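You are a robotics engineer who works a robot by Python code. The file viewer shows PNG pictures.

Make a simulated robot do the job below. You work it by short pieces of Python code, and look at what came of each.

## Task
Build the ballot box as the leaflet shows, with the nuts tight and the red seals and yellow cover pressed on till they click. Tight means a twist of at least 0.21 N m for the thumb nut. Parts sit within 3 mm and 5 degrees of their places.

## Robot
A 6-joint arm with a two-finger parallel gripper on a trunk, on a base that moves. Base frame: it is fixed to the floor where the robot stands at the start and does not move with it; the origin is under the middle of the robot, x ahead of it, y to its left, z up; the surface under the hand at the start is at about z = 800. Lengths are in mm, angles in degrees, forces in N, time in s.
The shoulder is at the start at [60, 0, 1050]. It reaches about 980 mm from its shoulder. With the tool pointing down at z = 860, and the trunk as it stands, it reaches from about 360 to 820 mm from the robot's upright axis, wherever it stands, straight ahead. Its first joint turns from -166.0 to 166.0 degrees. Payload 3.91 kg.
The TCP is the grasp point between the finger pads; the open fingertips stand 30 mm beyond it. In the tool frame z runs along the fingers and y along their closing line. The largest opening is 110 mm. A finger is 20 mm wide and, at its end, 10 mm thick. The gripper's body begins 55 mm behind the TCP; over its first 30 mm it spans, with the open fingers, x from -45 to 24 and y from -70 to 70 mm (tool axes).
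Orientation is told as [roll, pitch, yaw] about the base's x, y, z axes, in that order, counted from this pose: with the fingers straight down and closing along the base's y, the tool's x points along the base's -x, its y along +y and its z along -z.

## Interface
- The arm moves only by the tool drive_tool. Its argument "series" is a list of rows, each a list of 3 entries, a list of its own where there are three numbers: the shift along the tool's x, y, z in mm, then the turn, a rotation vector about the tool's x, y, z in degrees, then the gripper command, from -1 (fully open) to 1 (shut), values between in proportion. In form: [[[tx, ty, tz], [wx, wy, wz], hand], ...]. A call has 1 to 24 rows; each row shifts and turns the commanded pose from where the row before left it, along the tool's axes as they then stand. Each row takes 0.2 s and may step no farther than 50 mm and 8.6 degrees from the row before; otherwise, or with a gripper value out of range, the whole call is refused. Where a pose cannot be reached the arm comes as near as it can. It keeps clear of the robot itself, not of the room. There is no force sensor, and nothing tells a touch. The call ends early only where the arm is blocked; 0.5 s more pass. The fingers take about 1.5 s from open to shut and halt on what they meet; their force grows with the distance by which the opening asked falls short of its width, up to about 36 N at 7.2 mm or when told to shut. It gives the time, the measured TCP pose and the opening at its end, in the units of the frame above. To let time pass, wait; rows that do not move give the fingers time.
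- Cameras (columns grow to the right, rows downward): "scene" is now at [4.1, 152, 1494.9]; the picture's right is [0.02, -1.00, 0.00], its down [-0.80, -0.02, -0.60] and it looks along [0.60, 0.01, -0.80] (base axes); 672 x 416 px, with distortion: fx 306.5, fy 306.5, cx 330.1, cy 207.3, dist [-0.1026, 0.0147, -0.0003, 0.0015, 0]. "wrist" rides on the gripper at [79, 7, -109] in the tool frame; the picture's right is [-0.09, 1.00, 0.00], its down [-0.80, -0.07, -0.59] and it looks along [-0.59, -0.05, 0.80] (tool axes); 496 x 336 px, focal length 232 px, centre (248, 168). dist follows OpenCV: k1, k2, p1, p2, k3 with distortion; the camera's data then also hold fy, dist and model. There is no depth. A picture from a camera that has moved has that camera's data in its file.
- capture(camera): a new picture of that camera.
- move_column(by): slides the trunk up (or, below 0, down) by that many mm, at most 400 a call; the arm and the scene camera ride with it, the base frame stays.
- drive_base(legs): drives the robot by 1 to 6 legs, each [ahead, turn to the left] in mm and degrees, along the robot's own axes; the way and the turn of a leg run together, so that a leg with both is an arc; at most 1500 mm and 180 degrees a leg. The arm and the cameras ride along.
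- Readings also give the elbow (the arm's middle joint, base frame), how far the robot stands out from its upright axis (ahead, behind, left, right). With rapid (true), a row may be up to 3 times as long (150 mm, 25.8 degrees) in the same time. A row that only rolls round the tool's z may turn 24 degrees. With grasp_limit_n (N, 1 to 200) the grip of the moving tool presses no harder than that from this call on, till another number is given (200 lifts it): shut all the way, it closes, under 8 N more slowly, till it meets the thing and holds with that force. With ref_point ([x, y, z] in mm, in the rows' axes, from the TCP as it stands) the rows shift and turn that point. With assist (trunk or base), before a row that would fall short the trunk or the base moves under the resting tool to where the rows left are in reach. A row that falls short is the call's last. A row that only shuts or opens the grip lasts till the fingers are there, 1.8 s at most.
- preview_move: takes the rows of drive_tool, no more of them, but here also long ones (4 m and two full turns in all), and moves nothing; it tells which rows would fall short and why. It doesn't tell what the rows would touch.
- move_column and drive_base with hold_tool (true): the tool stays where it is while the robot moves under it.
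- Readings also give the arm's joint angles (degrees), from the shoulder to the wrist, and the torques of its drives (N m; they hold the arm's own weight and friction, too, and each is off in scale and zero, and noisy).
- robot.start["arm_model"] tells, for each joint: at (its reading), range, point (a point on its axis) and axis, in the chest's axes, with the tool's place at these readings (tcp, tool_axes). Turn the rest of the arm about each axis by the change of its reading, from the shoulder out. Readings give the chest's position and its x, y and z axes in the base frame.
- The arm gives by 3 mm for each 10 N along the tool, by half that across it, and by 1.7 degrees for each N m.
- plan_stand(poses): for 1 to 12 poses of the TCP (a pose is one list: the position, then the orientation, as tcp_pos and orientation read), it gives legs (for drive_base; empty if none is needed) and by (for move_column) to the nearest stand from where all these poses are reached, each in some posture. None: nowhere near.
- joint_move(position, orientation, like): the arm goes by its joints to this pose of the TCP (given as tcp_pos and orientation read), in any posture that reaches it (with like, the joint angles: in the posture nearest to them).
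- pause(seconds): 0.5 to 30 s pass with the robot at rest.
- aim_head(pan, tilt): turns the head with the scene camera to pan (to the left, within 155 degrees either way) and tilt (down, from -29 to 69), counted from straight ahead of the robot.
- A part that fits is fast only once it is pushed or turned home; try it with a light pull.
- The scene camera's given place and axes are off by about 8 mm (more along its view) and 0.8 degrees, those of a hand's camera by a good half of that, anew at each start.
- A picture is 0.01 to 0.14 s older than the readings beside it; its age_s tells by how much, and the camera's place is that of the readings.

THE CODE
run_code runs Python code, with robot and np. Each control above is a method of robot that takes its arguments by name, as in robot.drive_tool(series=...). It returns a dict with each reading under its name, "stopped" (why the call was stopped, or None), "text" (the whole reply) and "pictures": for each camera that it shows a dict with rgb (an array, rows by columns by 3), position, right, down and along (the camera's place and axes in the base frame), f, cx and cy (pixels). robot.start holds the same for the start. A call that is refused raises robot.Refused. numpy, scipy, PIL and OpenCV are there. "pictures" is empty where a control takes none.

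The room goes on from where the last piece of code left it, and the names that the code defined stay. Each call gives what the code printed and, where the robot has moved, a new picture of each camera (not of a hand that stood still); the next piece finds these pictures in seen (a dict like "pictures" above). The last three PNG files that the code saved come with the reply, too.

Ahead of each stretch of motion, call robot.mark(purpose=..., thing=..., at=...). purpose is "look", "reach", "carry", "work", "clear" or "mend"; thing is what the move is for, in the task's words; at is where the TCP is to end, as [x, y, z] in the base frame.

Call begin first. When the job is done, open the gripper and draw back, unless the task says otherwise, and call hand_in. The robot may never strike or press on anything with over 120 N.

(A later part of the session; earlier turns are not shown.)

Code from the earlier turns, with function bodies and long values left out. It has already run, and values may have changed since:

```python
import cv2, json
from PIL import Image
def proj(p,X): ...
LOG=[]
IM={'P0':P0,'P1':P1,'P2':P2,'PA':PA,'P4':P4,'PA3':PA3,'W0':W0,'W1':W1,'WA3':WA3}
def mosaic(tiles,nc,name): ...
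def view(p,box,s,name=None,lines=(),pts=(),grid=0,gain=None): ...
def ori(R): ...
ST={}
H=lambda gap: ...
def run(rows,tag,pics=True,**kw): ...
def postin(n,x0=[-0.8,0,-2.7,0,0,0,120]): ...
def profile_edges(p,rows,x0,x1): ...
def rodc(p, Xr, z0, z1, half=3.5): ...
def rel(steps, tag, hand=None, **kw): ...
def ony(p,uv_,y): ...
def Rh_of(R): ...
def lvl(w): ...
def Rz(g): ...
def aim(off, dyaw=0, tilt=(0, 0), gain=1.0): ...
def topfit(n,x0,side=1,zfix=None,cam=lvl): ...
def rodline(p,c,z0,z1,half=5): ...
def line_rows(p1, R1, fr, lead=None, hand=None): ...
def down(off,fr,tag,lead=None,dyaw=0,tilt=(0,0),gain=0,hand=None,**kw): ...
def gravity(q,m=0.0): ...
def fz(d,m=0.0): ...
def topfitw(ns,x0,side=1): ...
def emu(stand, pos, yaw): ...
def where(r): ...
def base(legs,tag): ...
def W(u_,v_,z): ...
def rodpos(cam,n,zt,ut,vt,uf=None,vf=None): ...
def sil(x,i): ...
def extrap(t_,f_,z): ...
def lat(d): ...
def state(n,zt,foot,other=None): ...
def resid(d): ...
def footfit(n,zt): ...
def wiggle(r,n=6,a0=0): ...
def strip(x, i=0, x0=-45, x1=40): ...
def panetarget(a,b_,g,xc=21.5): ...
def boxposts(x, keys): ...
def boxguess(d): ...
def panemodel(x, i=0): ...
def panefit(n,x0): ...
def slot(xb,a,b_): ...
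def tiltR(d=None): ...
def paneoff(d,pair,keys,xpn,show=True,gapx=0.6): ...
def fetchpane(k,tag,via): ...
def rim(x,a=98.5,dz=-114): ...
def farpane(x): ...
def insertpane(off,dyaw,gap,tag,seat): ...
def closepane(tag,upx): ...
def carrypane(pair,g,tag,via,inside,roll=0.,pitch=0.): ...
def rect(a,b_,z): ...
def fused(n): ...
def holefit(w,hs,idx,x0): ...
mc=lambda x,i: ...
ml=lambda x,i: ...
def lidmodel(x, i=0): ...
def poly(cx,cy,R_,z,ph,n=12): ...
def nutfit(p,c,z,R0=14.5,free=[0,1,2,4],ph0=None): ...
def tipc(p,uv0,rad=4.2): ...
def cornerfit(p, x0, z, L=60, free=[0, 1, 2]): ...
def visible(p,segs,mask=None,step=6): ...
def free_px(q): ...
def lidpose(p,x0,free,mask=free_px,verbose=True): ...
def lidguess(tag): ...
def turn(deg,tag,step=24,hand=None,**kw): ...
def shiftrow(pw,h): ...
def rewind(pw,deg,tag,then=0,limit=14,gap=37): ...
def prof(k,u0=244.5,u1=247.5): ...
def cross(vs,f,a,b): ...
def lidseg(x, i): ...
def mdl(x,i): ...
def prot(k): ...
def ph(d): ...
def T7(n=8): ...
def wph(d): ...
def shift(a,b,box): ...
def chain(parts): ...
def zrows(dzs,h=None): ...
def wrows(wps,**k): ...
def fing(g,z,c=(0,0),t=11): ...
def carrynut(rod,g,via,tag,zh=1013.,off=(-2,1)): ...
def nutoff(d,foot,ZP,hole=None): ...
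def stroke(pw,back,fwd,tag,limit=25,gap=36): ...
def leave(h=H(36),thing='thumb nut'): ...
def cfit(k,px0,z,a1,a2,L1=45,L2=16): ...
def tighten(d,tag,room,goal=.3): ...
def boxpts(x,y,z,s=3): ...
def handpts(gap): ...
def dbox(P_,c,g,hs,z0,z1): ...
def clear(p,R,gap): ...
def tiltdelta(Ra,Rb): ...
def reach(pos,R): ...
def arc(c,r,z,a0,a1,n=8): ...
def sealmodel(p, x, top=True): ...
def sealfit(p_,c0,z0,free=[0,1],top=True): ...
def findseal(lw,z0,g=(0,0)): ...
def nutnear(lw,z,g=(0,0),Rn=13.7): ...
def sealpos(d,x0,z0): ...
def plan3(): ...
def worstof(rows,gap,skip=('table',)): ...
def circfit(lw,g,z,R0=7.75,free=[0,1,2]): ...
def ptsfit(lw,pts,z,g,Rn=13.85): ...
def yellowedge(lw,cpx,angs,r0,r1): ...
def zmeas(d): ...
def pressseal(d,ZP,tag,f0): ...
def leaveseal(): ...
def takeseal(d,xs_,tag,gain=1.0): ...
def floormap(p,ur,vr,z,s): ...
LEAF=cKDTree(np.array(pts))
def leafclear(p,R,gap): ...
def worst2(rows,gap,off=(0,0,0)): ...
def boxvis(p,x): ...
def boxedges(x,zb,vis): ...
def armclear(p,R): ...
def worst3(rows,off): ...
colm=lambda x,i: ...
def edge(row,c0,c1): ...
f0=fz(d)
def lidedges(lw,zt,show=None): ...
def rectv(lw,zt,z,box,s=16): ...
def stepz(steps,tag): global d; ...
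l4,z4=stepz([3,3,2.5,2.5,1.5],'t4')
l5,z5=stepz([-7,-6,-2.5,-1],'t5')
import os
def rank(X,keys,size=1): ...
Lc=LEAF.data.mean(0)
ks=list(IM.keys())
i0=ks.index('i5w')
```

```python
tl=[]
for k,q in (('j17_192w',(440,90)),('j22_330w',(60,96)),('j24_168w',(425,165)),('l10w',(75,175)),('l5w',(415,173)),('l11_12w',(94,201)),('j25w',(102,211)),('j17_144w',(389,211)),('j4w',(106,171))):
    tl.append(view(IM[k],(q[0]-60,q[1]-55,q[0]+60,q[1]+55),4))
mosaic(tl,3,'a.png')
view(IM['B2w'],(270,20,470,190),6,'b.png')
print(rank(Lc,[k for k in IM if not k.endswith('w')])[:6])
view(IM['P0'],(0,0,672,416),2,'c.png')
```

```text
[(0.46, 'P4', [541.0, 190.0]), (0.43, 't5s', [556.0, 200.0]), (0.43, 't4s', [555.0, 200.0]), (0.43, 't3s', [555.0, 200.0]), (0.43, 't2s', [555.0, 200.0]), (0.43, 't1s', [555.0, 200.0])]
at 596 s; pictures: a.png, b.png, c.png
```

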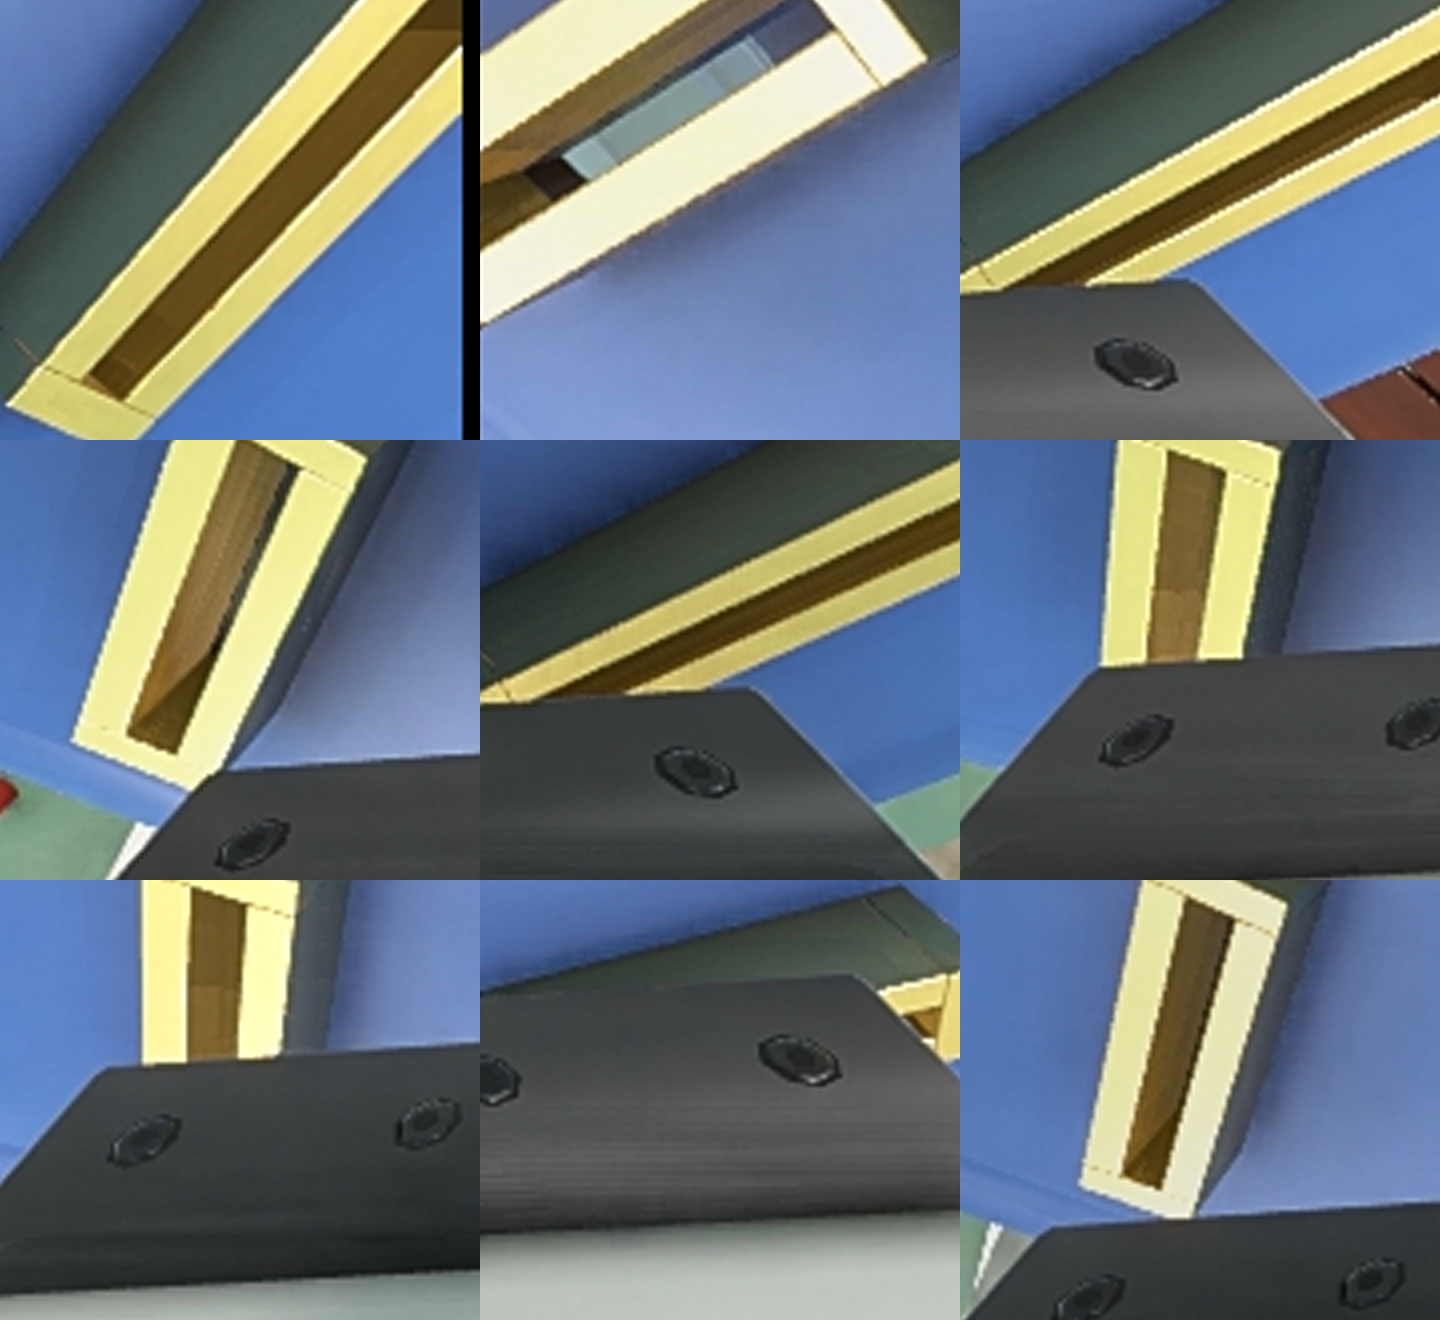

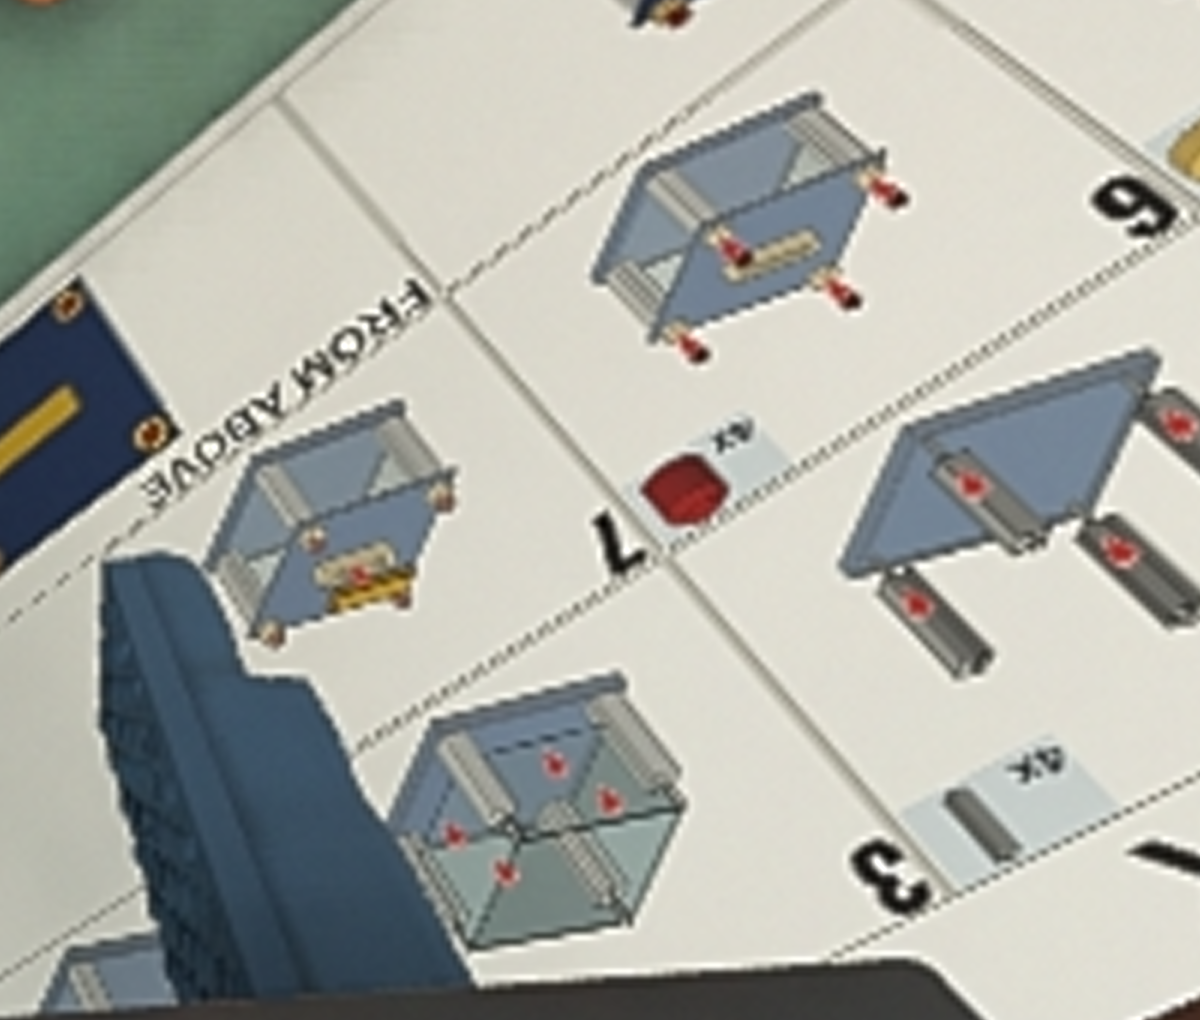

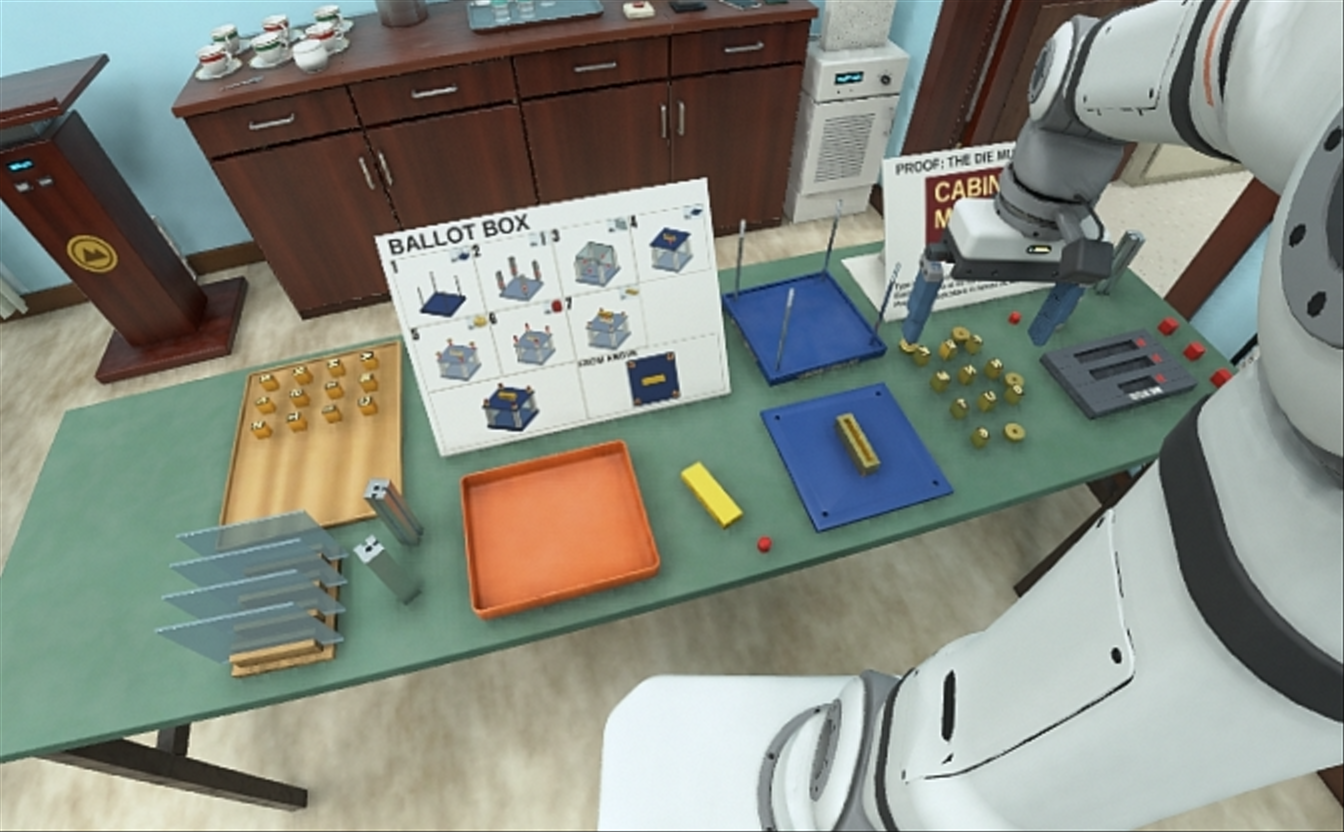

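```python
Xc=[413.5,111.3,807]
rk=rank(Xc,[k for k in ks[:ks.index('s2s')+1]]); print(rk[:30])
tl=[]
for sc,k,q in rk[:12]:
    hw_=55*sc; tl.append(cv2.resize(view(IM[k],(q[0]-hw_,q[1]-hw_,q[0]+hw_,q[1]+hw_),200/hw_),(400,400)))
mosaic(tl,4,'a.png')
# averaged picture of the cover in hand
av=np.mean([IM[k]['rgb'].astype(float) for k in('s3w','t1w','t2w','t3w','t4w','t5w')],0).astype(np.uint8)
la=dict(l5); la['rgb']=av
view(la,(205,45,275,70),18,'b.png',grid=5)
```

```text
[(1.5, 's2w', [247.0, 144.0]), (1.5, 's1w', [247.0, 147.0]), (1.22, 's0w', [249.0, 117.0]), (0.71, 'e0w', [374.0, 200.0]), (0.71, 'd11w', [374.0, 200.0]), (0.69, 'd10w', [370.0, 194.0]), (0.68, 's0aw', [474.0, 242.0]), (0.68, 'r5bw', [475.0, 242.0]), (0.68, 'r5aw', [475.0, 243.0]), (0.67, 'r4w', [472.0, 240.0]), (0.67, 'm5w', [151.0, 254.0]), (0.64, 'r3w', [462.0, 236.0]), (0.63, 'm4w', [157.0, 247.0]), (0.62, 'p6bw', [135.0, 174.0]), (0.62, 'p6aw', [134.0, 174.0]), (0.62, 'p5w', [135.0, 171.0]), (0.62, 'f0w', [463.0, 243.0]), (0.62, 'e10w', [463.0, 241.0]), (0.61, 'm3w', [160.0, 241.0]), (0.61, 'i0w', [360.0, 247.0]), (0.61, 'e9w', [462.0, 239.0]), (0.61, 'c11w', [454.0, 160.0]), (0.61, 'W0', [387.0, 43.0]), (0.6, 'p4w', [137.0, 166.0]), (0.6, 'm9w', [168.0, 201.0]), (0.6, 'm8w', [167.0, 201.0]), (0.6, 'm7w', [167.0, 199.0]), (0.6, 'm10w', [168.0, 202.0]), (0.6, 'h4cw', [361.0, 246.0]), (0.6, 'd9w', [356.0, 170.0])]
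at 596 s; pictures: a.png, b.png
```

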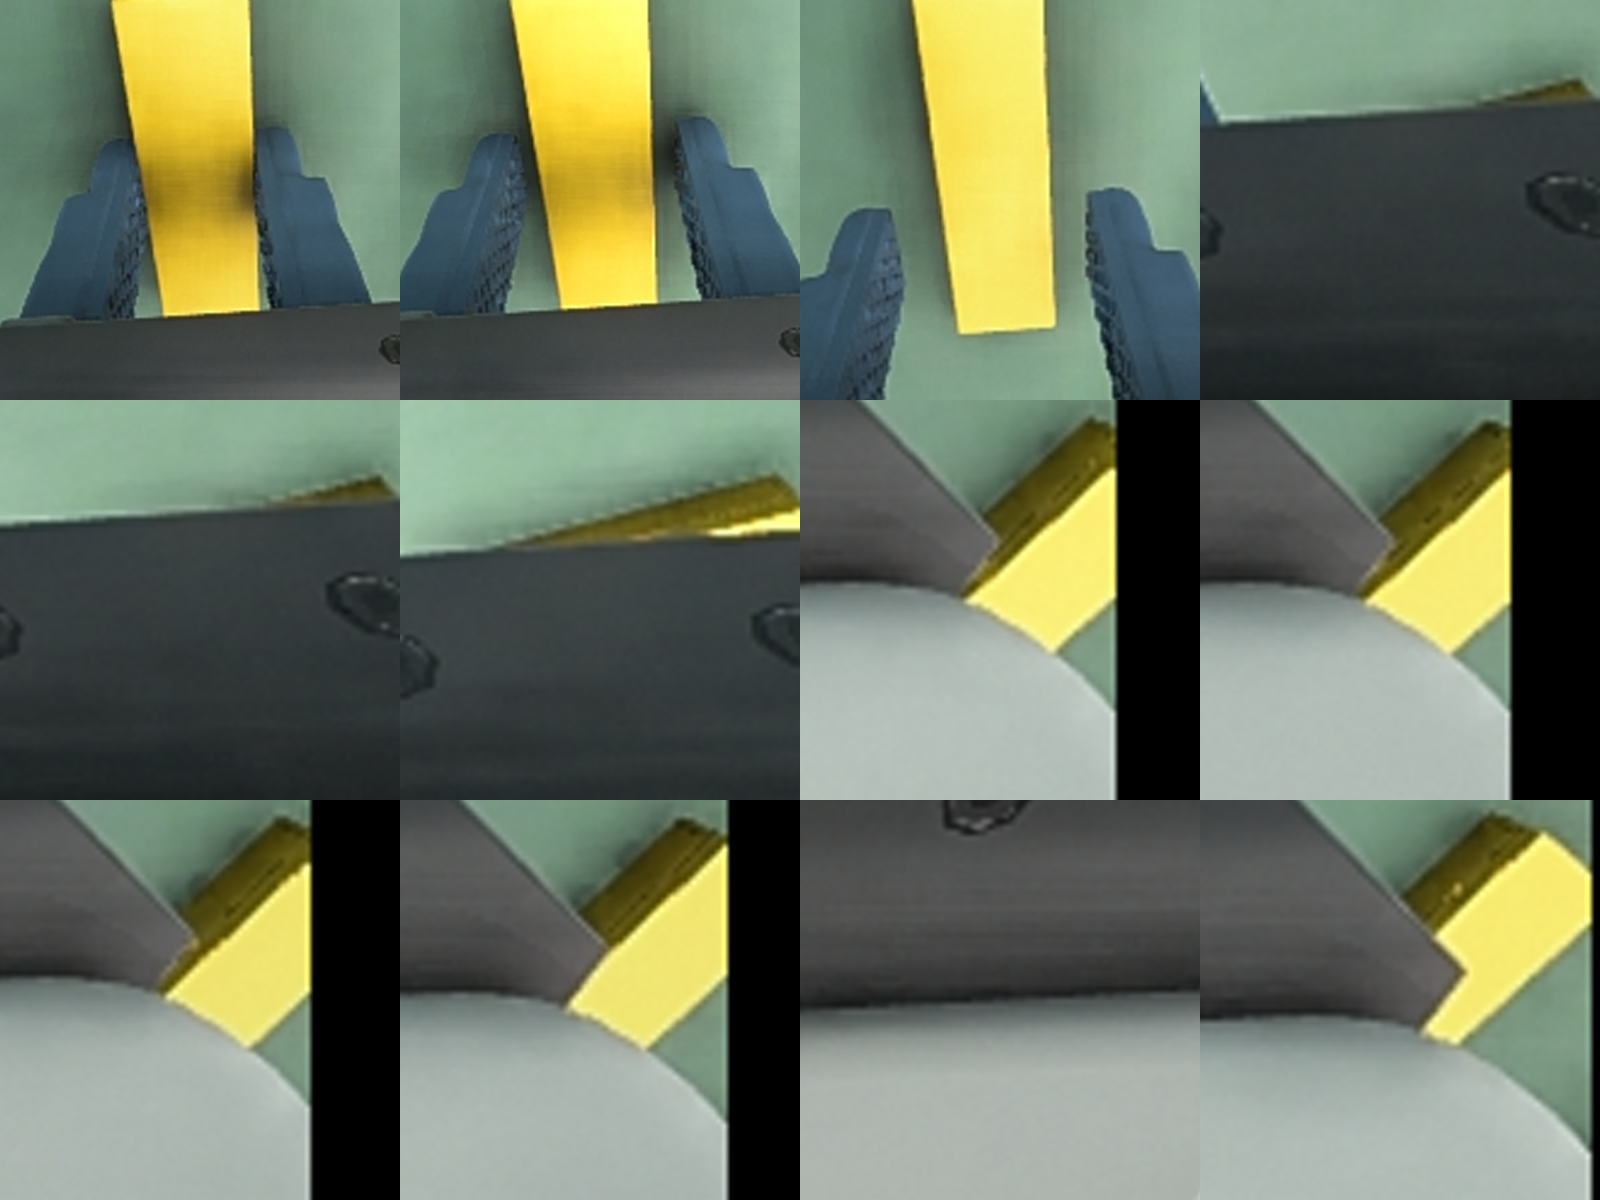

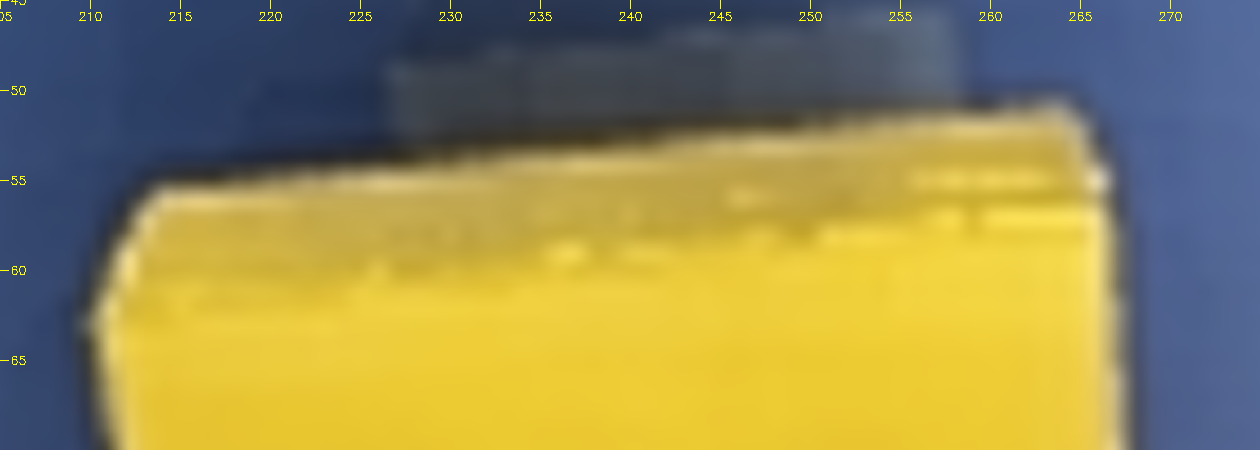

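```python
for e in LOG:
    tg=e.get('tag','')
    if isinstance(tg,str) and tg[:1] in 'opqrt' and e.get('r',{}).get('t',0)>400 and 'cmd' in e and 'wrist' in e:
        try: print(tg,e['r']['t'],'cmd z',e['cmd'][0][2].round(1),'z',round(zmeas(e),1),'fz',round(fz(e),1),'gap',e['r']['finger_gap'])
        except Exception as ex_: print(tg,ex_)
# seam profile
import itertools
for k in('r5aw','r5bw','s0aw','r4w','r3w'):
    p=IM[k]; q=proj(p,np.array(Xc,float))[0]
    Image.fromarray(view(p,(q[0]-25,q[1]-40,q[0]+22,q[1]+15),10)).save('tmp_%s.png'%k)
mosaic([np.array(Image.open('tmp_%s.png'%k)) for k in('r5aw','r5bw','s0aw','r4w','r3w')],3,'a.png')
for k in('r5aw','r5bw','s0aw','r4w','r3w'): os.remove('tmp_%s.png'%k)
```

```text
o0 493.4 cmd z 878.0 z 877.4 fz 1.8 gap 25.8
o1 495.1 cmd z 833.8 z 833.5 fz 0.8 gap 25.8
o2 496.3 cmd z 833.7 z 833.7 fz 2.0 gap 14.9
o3 502.0 cmd z 1013.6 z 1014.7 fz 0.8 gap 14.9
o4 503.4 cmd z 1000.6 z 1002.0 fz 1.2 gap 14.9
o5a 504.8 cmd z 984.9 z 997.5 fz 24.2 gap 14.9
o5b 505.6 cmd z 998.9 z 996.3 fz -5.0 gap 15.0
p0 507.4 cmd z 1063.4 z 1065.5 fz 1.8 gap 26.6
p2 512.1 cmd z 872.0 z 871.0 fz -7.5 gap 26.6
p3a 513.7 cmd z 832.8 z 831.6 fz -5.5 gap 26.6
p3b 514.5 cmd z 832.8 z 831.4 fz -6.9 gap 15.4
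p4 518.4 cmd z 1012.1 z 1012.3 fz -0.4 gap 15.4
p5 519.8 cmd z 999.4 z 999.8 fz 0.4 gap 15.4
p6a 521.0 cmd z 983.9 z 994.8 fz 23.1 gap 15.4
p6b 521.8 cmd z 997.1 z 994.6 fz -6.0 gap 15.3
q0 528.2 cmd z 1130.0 z 1129.2 fz 0.5 gap 26.7
r0 567.5 cmd z 878.0 z 877.8 fz -0.1 gap 26.7
r1 569.2 cmd z 833.4 z 833.8 fz -1.5 gap 26.7
r2 570.0 cmd z 833.4 z 835.4 fz -1.3 gap 14.6
r3 575.3 cmd z 1014.7 z 1016.2 fz -1.8 gap 14.6
r4 576.9 cmd z 1001.2 z 1002.5 fz -1.4 gap 14.6
r5a 578.1 cmd z 986.1 z 996.2 fz 29.7 gap 14.6
r5b 578.9 cmd z 997.7 z 996.1 fz -9.2 gap 14.6
t1 591.4 cmd z 997.7 z 1000.7 fz 6.5 gap 28.2
t2 592.9 cmd z 997.2 z 998.8 fz -1.4 gap 28.2
t3 594.0 cmd z 989.7 z 991.1 fz 0.8 gap 28.2
t4 595.2 cmd z 977.2 z 990.8 fz 37.3 gap 28.2
t5 596.3 cmd z 993.7 z 994.0 fz -2.5 gap 28.2
at 596 s; pictures: a.png
```

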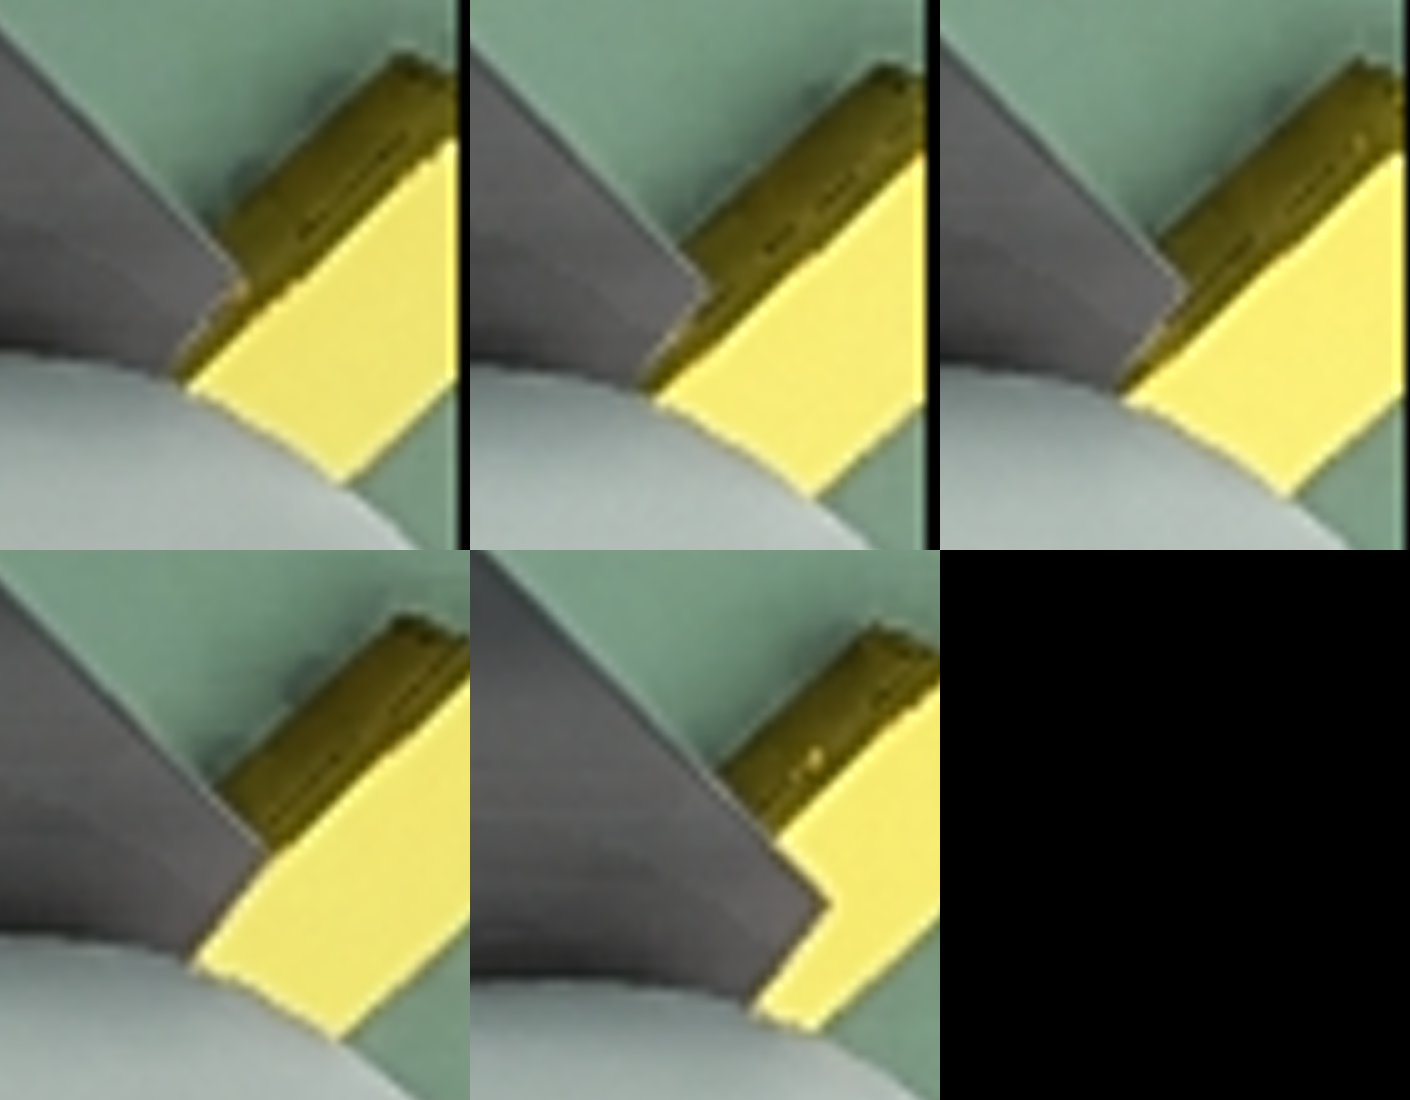

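```python
def handoff(l,zguess,show=False):
    import io,contextlib
    with contextlib.redirect_stdout(io.StringIO()): o=lidedges(l,zguess)
    half=(o['R'][1]-o['L'][1])/2
    z=944.5-109+(zguess+109-944.5)*95.85/half
    with contextlib.redirect_stdout(io.StringIO()): o=lidedges(l,z)
    r_=rectv(l,z,958,(-76,-58,-84,-60)).astype(np.float32); g=r_[...,0]+r_[...,1]-2*r_[...,2]
    g0=REFN[40:-40,40:-40]; m_=cv2.matchTemplate(g,g0,cv2.TM_CCOEFF_NORMED); i,j=np.unravel_index(m_.argmax(),m_.shape)
    return dict(z=round(z,2),y=round((o['R'][1]+o['L'][1])/2,2),yaw=round(o['R'][0],2),nx=(i-40)/16,ny=(j-40)/16,q=round(float(m_.max()),2))
r_=rectv(l4,990.83,958,(-76,-58,-84,-60)).astype(np.float32); REFN=r_[...,0]+r_[...,1]-2*r_[...,2]
for k,zg in(('s3',1034.6),('t1',1000.7),('t2',998.8),('t3',992),('t4',990.8),('t5',994)): print(k,handoff(lvl(IM[k+'w']),zg))
robot.mark(purpose='mend',thing='yellow cover',at=[726.6,-42.4,1003.0])
d=rel([(0,0,s_) for s_ in (5,9,7,2,0,-3,-5,-4,-2)],'t6')
l6=lvl(d['wrist']); print(handoff(l6,zmeas(d)),fz(d)-f0)
```

```text
s3 {'z': np.float64(1034.7), 'y': np.float64(0.85), 'yaw': np.float64(0.01), 'nx': np.float64(-1.125), 'ny': np.float64(0.5), 'q': 0.99}
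t1 {'z': np.float64(1000.63), 'y': np.float64(-0.61), 'yaw': np.float64(0.13), 'nx': np.float64(0.375), 'ny': np.float64(-0.75), 'q': 1.0}
t2 {'z': np.float64(998.75), 'y': np.float64(-0.04), 'yaw': np.float64(0.05), 'nx': np.float64(0.3125), 'ny': np.float64(-0.1875), 'q': 1.0}
t3 {'z': np.float64(991.95), 'y': np.float64(-0.36), 'yaw': np.float64(0.05), 'nx': np.float64(-0.25), 'ny': np.float64(-0.6875), 'q': 1.0}
t4 {'z': np.float64(990.88), 'y': np.float64(0.13), 'yaw': np.float64(0.05), 'nx': np.float64(0.0), 'ny': np.float64(0.0), 'q': 1.0}
t5 {'z': np.float64(994.04), 'y': np.float64(-0.02), 'yaw': np.float64(0.03), 'nx': np.float64(-0.5), 'ny': np.float64(-0.125), 'q': 1.0}
t6 t 598.4 tcp [ 727.15  -42.26 1003.37] [ -0.01   0.18 109.4 ] err [-8.46  1.86  0.67] [-0.01  0.18 -0.3 ] read [728.2, -43.2, 1003.6] gap 28.2
   q [-1.2, 10.0, 0.0, 123.8, 0.0, 46.1, 89.4] tau [-0.1, -12.46, 0.17, -6.54, 0.0, 0.04, 0.03] chestz 1050.1
{'z': np.float64(1003.71), 'y': np.float64(0.3), 'yaw': np.float64(0.03), 'nx': np.float64(-0.5625), 'ny': np.float64(0.1875), 'q': 1.0} 1.3786453778417322
at 598 s; pictures: scene, wrist
```

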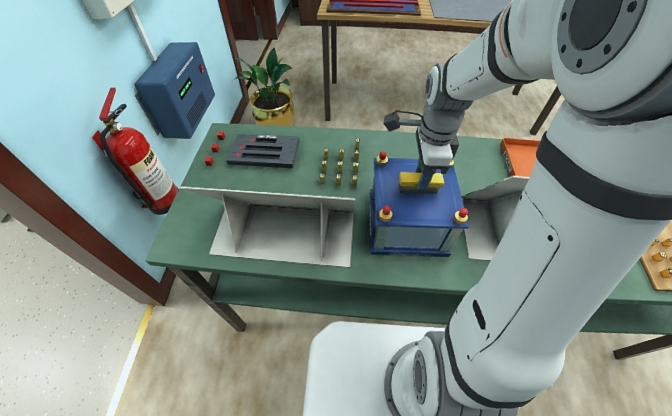

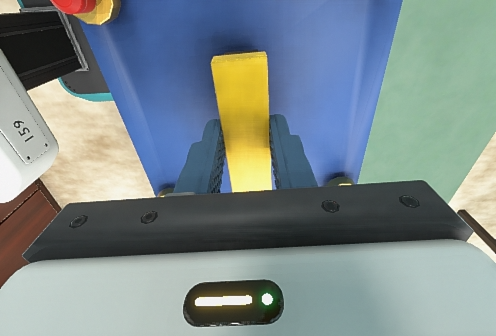

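```python
robot.mark(purpose='work',thing='yellow cover',at=[726.6,-42.6,991.5])
d=rel([(-0.3,0.3,-1),(0,0,-1.5),(0,0,-1.5),(0,0,-2.5),(0,0,-3),(0,0,-2.5),(0,0,-1)],'t7')
l7=lvl(d['wrist']); print(ST['p'][2],handoff(l7,zmeas(d)),fz(d)-f0,lat(d))
```

```text
t7 t 600.1 tcp [726.35 -42.79 991.9 ] [ -0.01   0.08 109.44] err [-9.07  1.71  2.21] [-0.01  0.08 -0.26] read [726.5, -43.0, 992.7] gap 28.2
   q [-1.2, 11.3, 0.0, 124.4, 0.1, 44.2, 89.3] tau [0.75, -12.02, 0.22, -5.86, -0.09, 0.1, -0.03] chestz 1050.1
989.6990445337237 {'z': np.float64(991.99), 'y': np.float64(-0.37), 'yaw': np.float64(0.06), 'nx': np.float64(0.125), 'ny': np.float64(-0.5), 'q': 1.0} 3.418802387289595 (np.float64(2.2), 0.3)
at 600 s; pictures: scene, wrist
```

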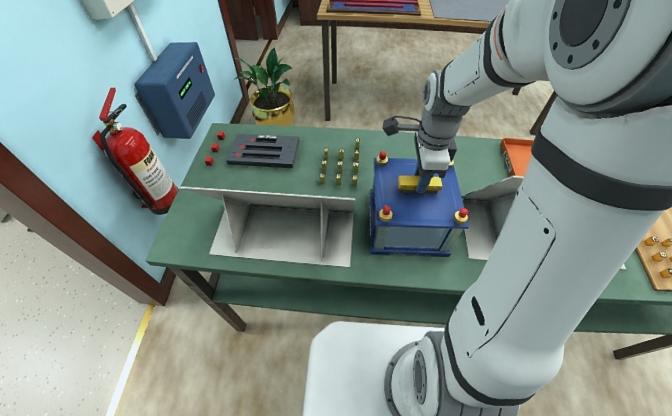

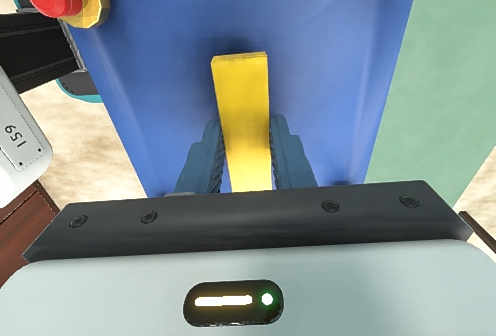

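```python
robot.mark(purpose='work',thing='yellow cover',at=[726.6,-42.6,990.7])
for i,st_ in enumerate((2,2,2,2,2.5,2.5)):
    d=rel([(0,0,-st_)],'t8_%d'%i)
    l8=lvl(d['wrist']); ho_=handoff(l8,991.); print('>>> cmd',ST['p'][2].round(1),{k:float(v) for k,v in ho_.items()},'F',round(fz(d)-f0,1))
```

```text
t8_0 t 600.4 tcp [726.   -42.52 990.73] [  0.13   0.2  109.27] err [-9.42  1.98  3.03] [ 0.13  0.2  -0.43] read [727.1, -42.2, 989.6] gap 28.2
   q [-1.2, 11.3, 0.0, 124.6, 0.1, 43.9, 89.3] tau [1.06, -9.7, 0.03, -4.53, -0.24, 0.0, -0.04] chestz 1050.2
>>> cmd 987.7 {'z': 991.52, 'y': -0.09, 'yaw': 0.03, 'nx': -0.3125, 'ny': -0.375, 'q': 1.0} F 10.2
t8_1 t 600.7 tcp [726.06 -42.45 990.7 ] [  0.1    0.22 109.27] err [-9.36  2.05  5.  ] [ 0.1   0.22 -0.43] read [727.1, -42.2, 989.6] gap 28.2
   q [-1.2, 11.3, 0.0, 124.6, 0.2, 43.9, 89.2] tau [1.72, -8.85, 0.34, -4.01, -0.41, -0.11, -0.03] chestz 1050.0
>>> cmd 985.7 {'z': 990.86, 'y': 0.03, 'yaw': 0.04, 'nx': 0.0, 'ny': -0.1875, 'q': 1.0} F 12.8
t8_2 t 601.1 tcp [726.07 -42.49 990.76] [  0.14   0.18 109.26] err [-9.35  2.01  7.06] [ 0.14  0.18 -0.44] read [727.1, -42.2, 989.6] gap 28.2
   q [-1.2, 11.4, 0.0, 124.5, 0.1, 43.8, 89.3] tau [-0.34, -5.9, 0.03, -2.7, -0.05, -0.16, -0.01] chestz 1050.1
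>>> cmd 983.7 {'z': 990.84, 'y': 0.04, 'yaw': 0.08, 'nx': 0.0625, 'ny': -0.125, 'q': 1.0} F 21.6
t8_3 t 601.5 tcp [726.03 -42.5  990.76] [  0.16   0.17 109.26] err [-9.4   2.    9.06] [ 0.16  0.17 -0.43] read [727.1, -42.2, 989.6] gap 28.2
   q [-1.2, 11.4, 0.0, 124.5, 0.1, 43.8, 89.3] tau [0.04, -4.24, 0.02, -1.48, -0.11, -0.3, 0.01] chestz 1050.8
>>> cmd 981.7 {'z': 990.86, 'y': 0.06, 'yaw': 0.07, 'nx': 0.0625, 'ny': -0.1875, 'q': 1.0} F 26.5
t8_4 t 601.9 tcp [726.03 -42.49 990.7 ] [  0.18   0.22 109.26] err [-9.39  2.01 11.5 ] [ 0.18  0.22 -0.44] read [727.1, -42.2, 989.6] gap 28.2
   q [-1.1, 11.5, 0.0, 124.5, 0.2, 43.8, 89.2] tau [1.08, -2.2, 0.18, -0.32, -0.46, -0.34, -0.05] chestz 1050.8
>>> cmd 979.2 {'z': 990.84, 'y': 0.05, 'yaw': 0.07, 'nx': 0.0, 'ny': -0.0625, 'q': 1.0} F 32.7
t8_5 t 602.3 tcp [726.03 -42.49 990.69] [  0.18   0.22 109.27] err [-9.4   2.01 13.99] [ 0.18  0.22 -0.43] read [727.1, -42.2, 989.6] gap 28.2
   q [-1.1, 11.6, 0.0, 124.4, 0.2, 43.8, 89.2] tau [1.25, 0.8, 0.07, 0.87, -0.44, -0.94, 0.0] chestz 1050.8
>>> cmd 976.7 {'z': 990.84, 'y': 0.03, 'yaw': 0.08, 'nx': 0.0, 'ny': -0.0625, 'q': 1.0} F 41.6
at 602 s; pictures: scene, wrist
```

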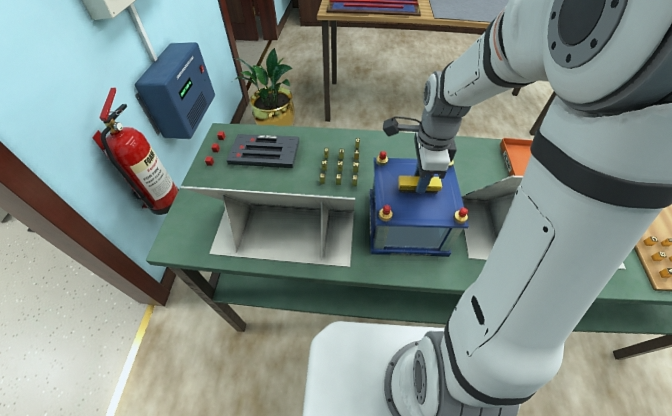

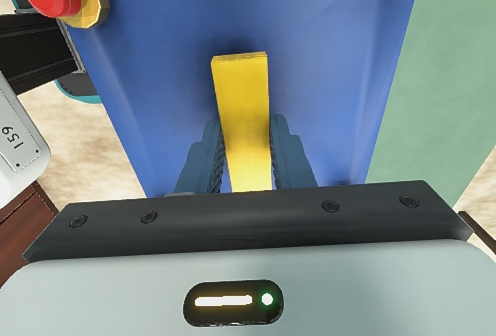

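```python
robot.mark(purpose='work',thing='yellow cover',at=[726.6,-42.6,991.0])
d=rel([(0,0,s_) for s_ in (4,4,3,2,1,0.6,0.4)],'t9')
l9=lvl(d['wrist']); ho_=handoff(l9,991.); print('>>> cmd',ST['p'][2].round(1),{k:float(v) for k,v in ho_.items()},'F',round(fz(d)-f0,1))
Image.fromarray(np.hstack([view(l8,(200,35,280,135),7,grid=10),view(l9,(200,35,280,135),7,grid=10)])).save('a.png')
```

```text
t9 t 603.8 tcp [725.99 -42.55 990.76] [  0.07   0.18 109.26] err [-9.43  1.95 -0.94] [ 0.07  0.18 -0.44] read [727.1, -42.2, 989.6] gap 28.2
   q [-1.2, 11.2, 0.0, 124.7, 0.1, 43.9, 89.3] tau [-0.24, -14.52, 0.08, -8.01, -0.09, 0.13, 0.03] chestz 1051.0
>>> cmd 991.7 {'z': 990.86, 'y': -0.02, 'yaw': 0.05, 'nx': 0.0, 'ny': -0.25, 'q': 1.0} F -4.2
at 604 s; pictures: scene, wrist, a.png
```

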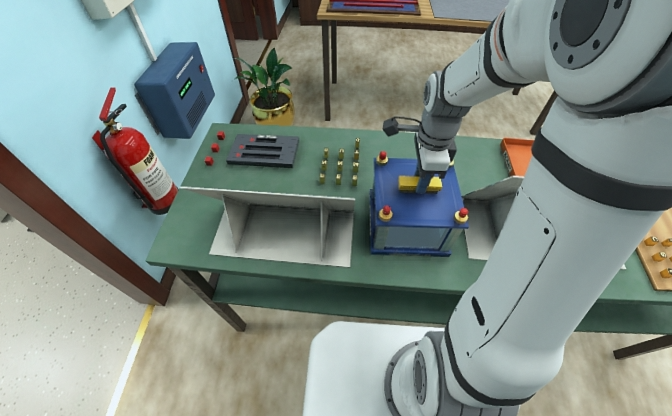

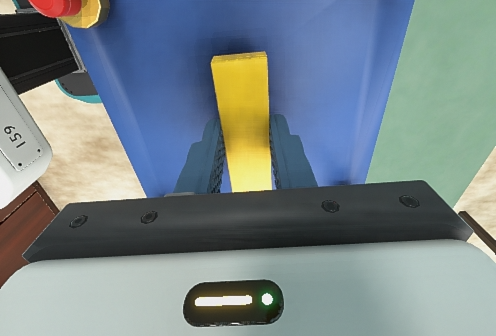

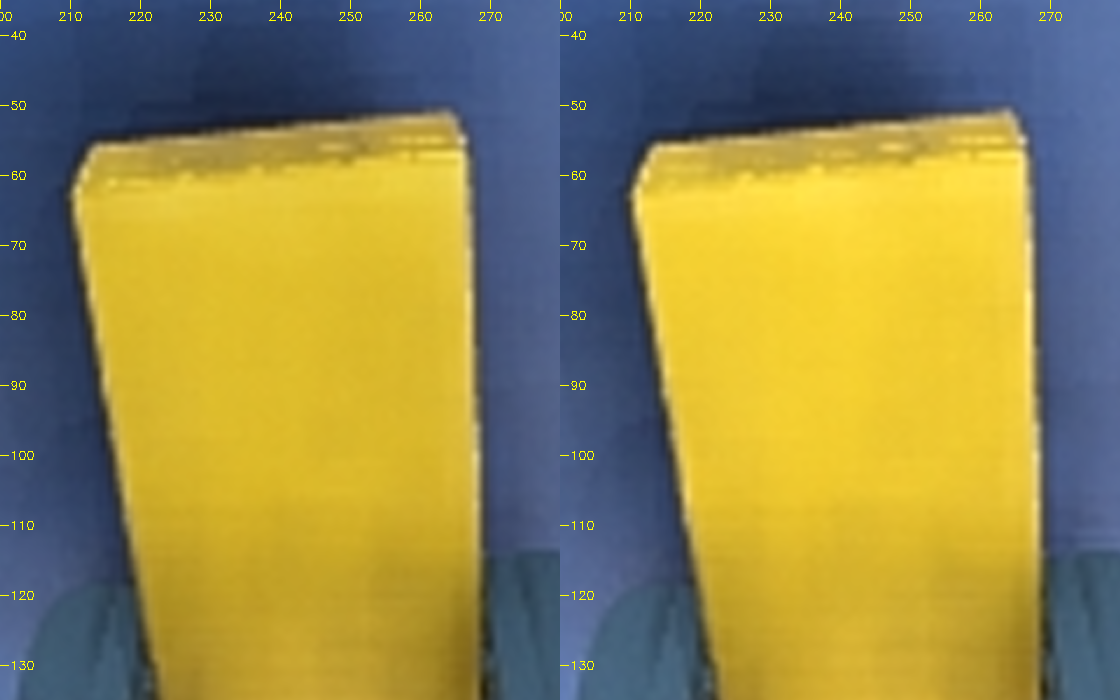

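```python
robot.mark(purpose='clear',thing='yellow cover',at=[726.6,-42.6,1140.0])
h0_=ST['h']
rows=[[[0,0,1.4],[0,0,0],h0_],[[0,0,0],[0,0,0],H(40)]]
for dz_,g_ in((8,50),(20,64),(35,78),(40,92),(30,105),(15,110)): rows.append([[0,0,-dz_],[0,0,0],H(g_)])
print(robot.preview_move(series=rows)['text'][:300])
d=run(rows,'u0')
s=d['scene']; view(s,(350,120,490,270),7,'a.png')
view(d['wrist'],(130,0,370,200),5,'b.png')
view(s,(120,90,672,330),2.6,'c.png')
```

```text
every row is in reach
u0 t 606.1 tcp [ 726.45  -42.26 1139.  ] [  0.05   0.15 109.46] err [-8.98  2.24  0.7 ] [ 0.05  0.15 -0.24] read [727.5, -41.8, 1139.1] gap 109.7
   q [-1.1, 0.8, 0.0, 111.6, 0.1, 67.6, 89.3] tau [0.11, -10.7, 0.36, -7.34, -0.04, 0.13, -0.07] chestz 1051.2
at 606 s; pictures: scene, wrist, a.png, b.png, c.png
```

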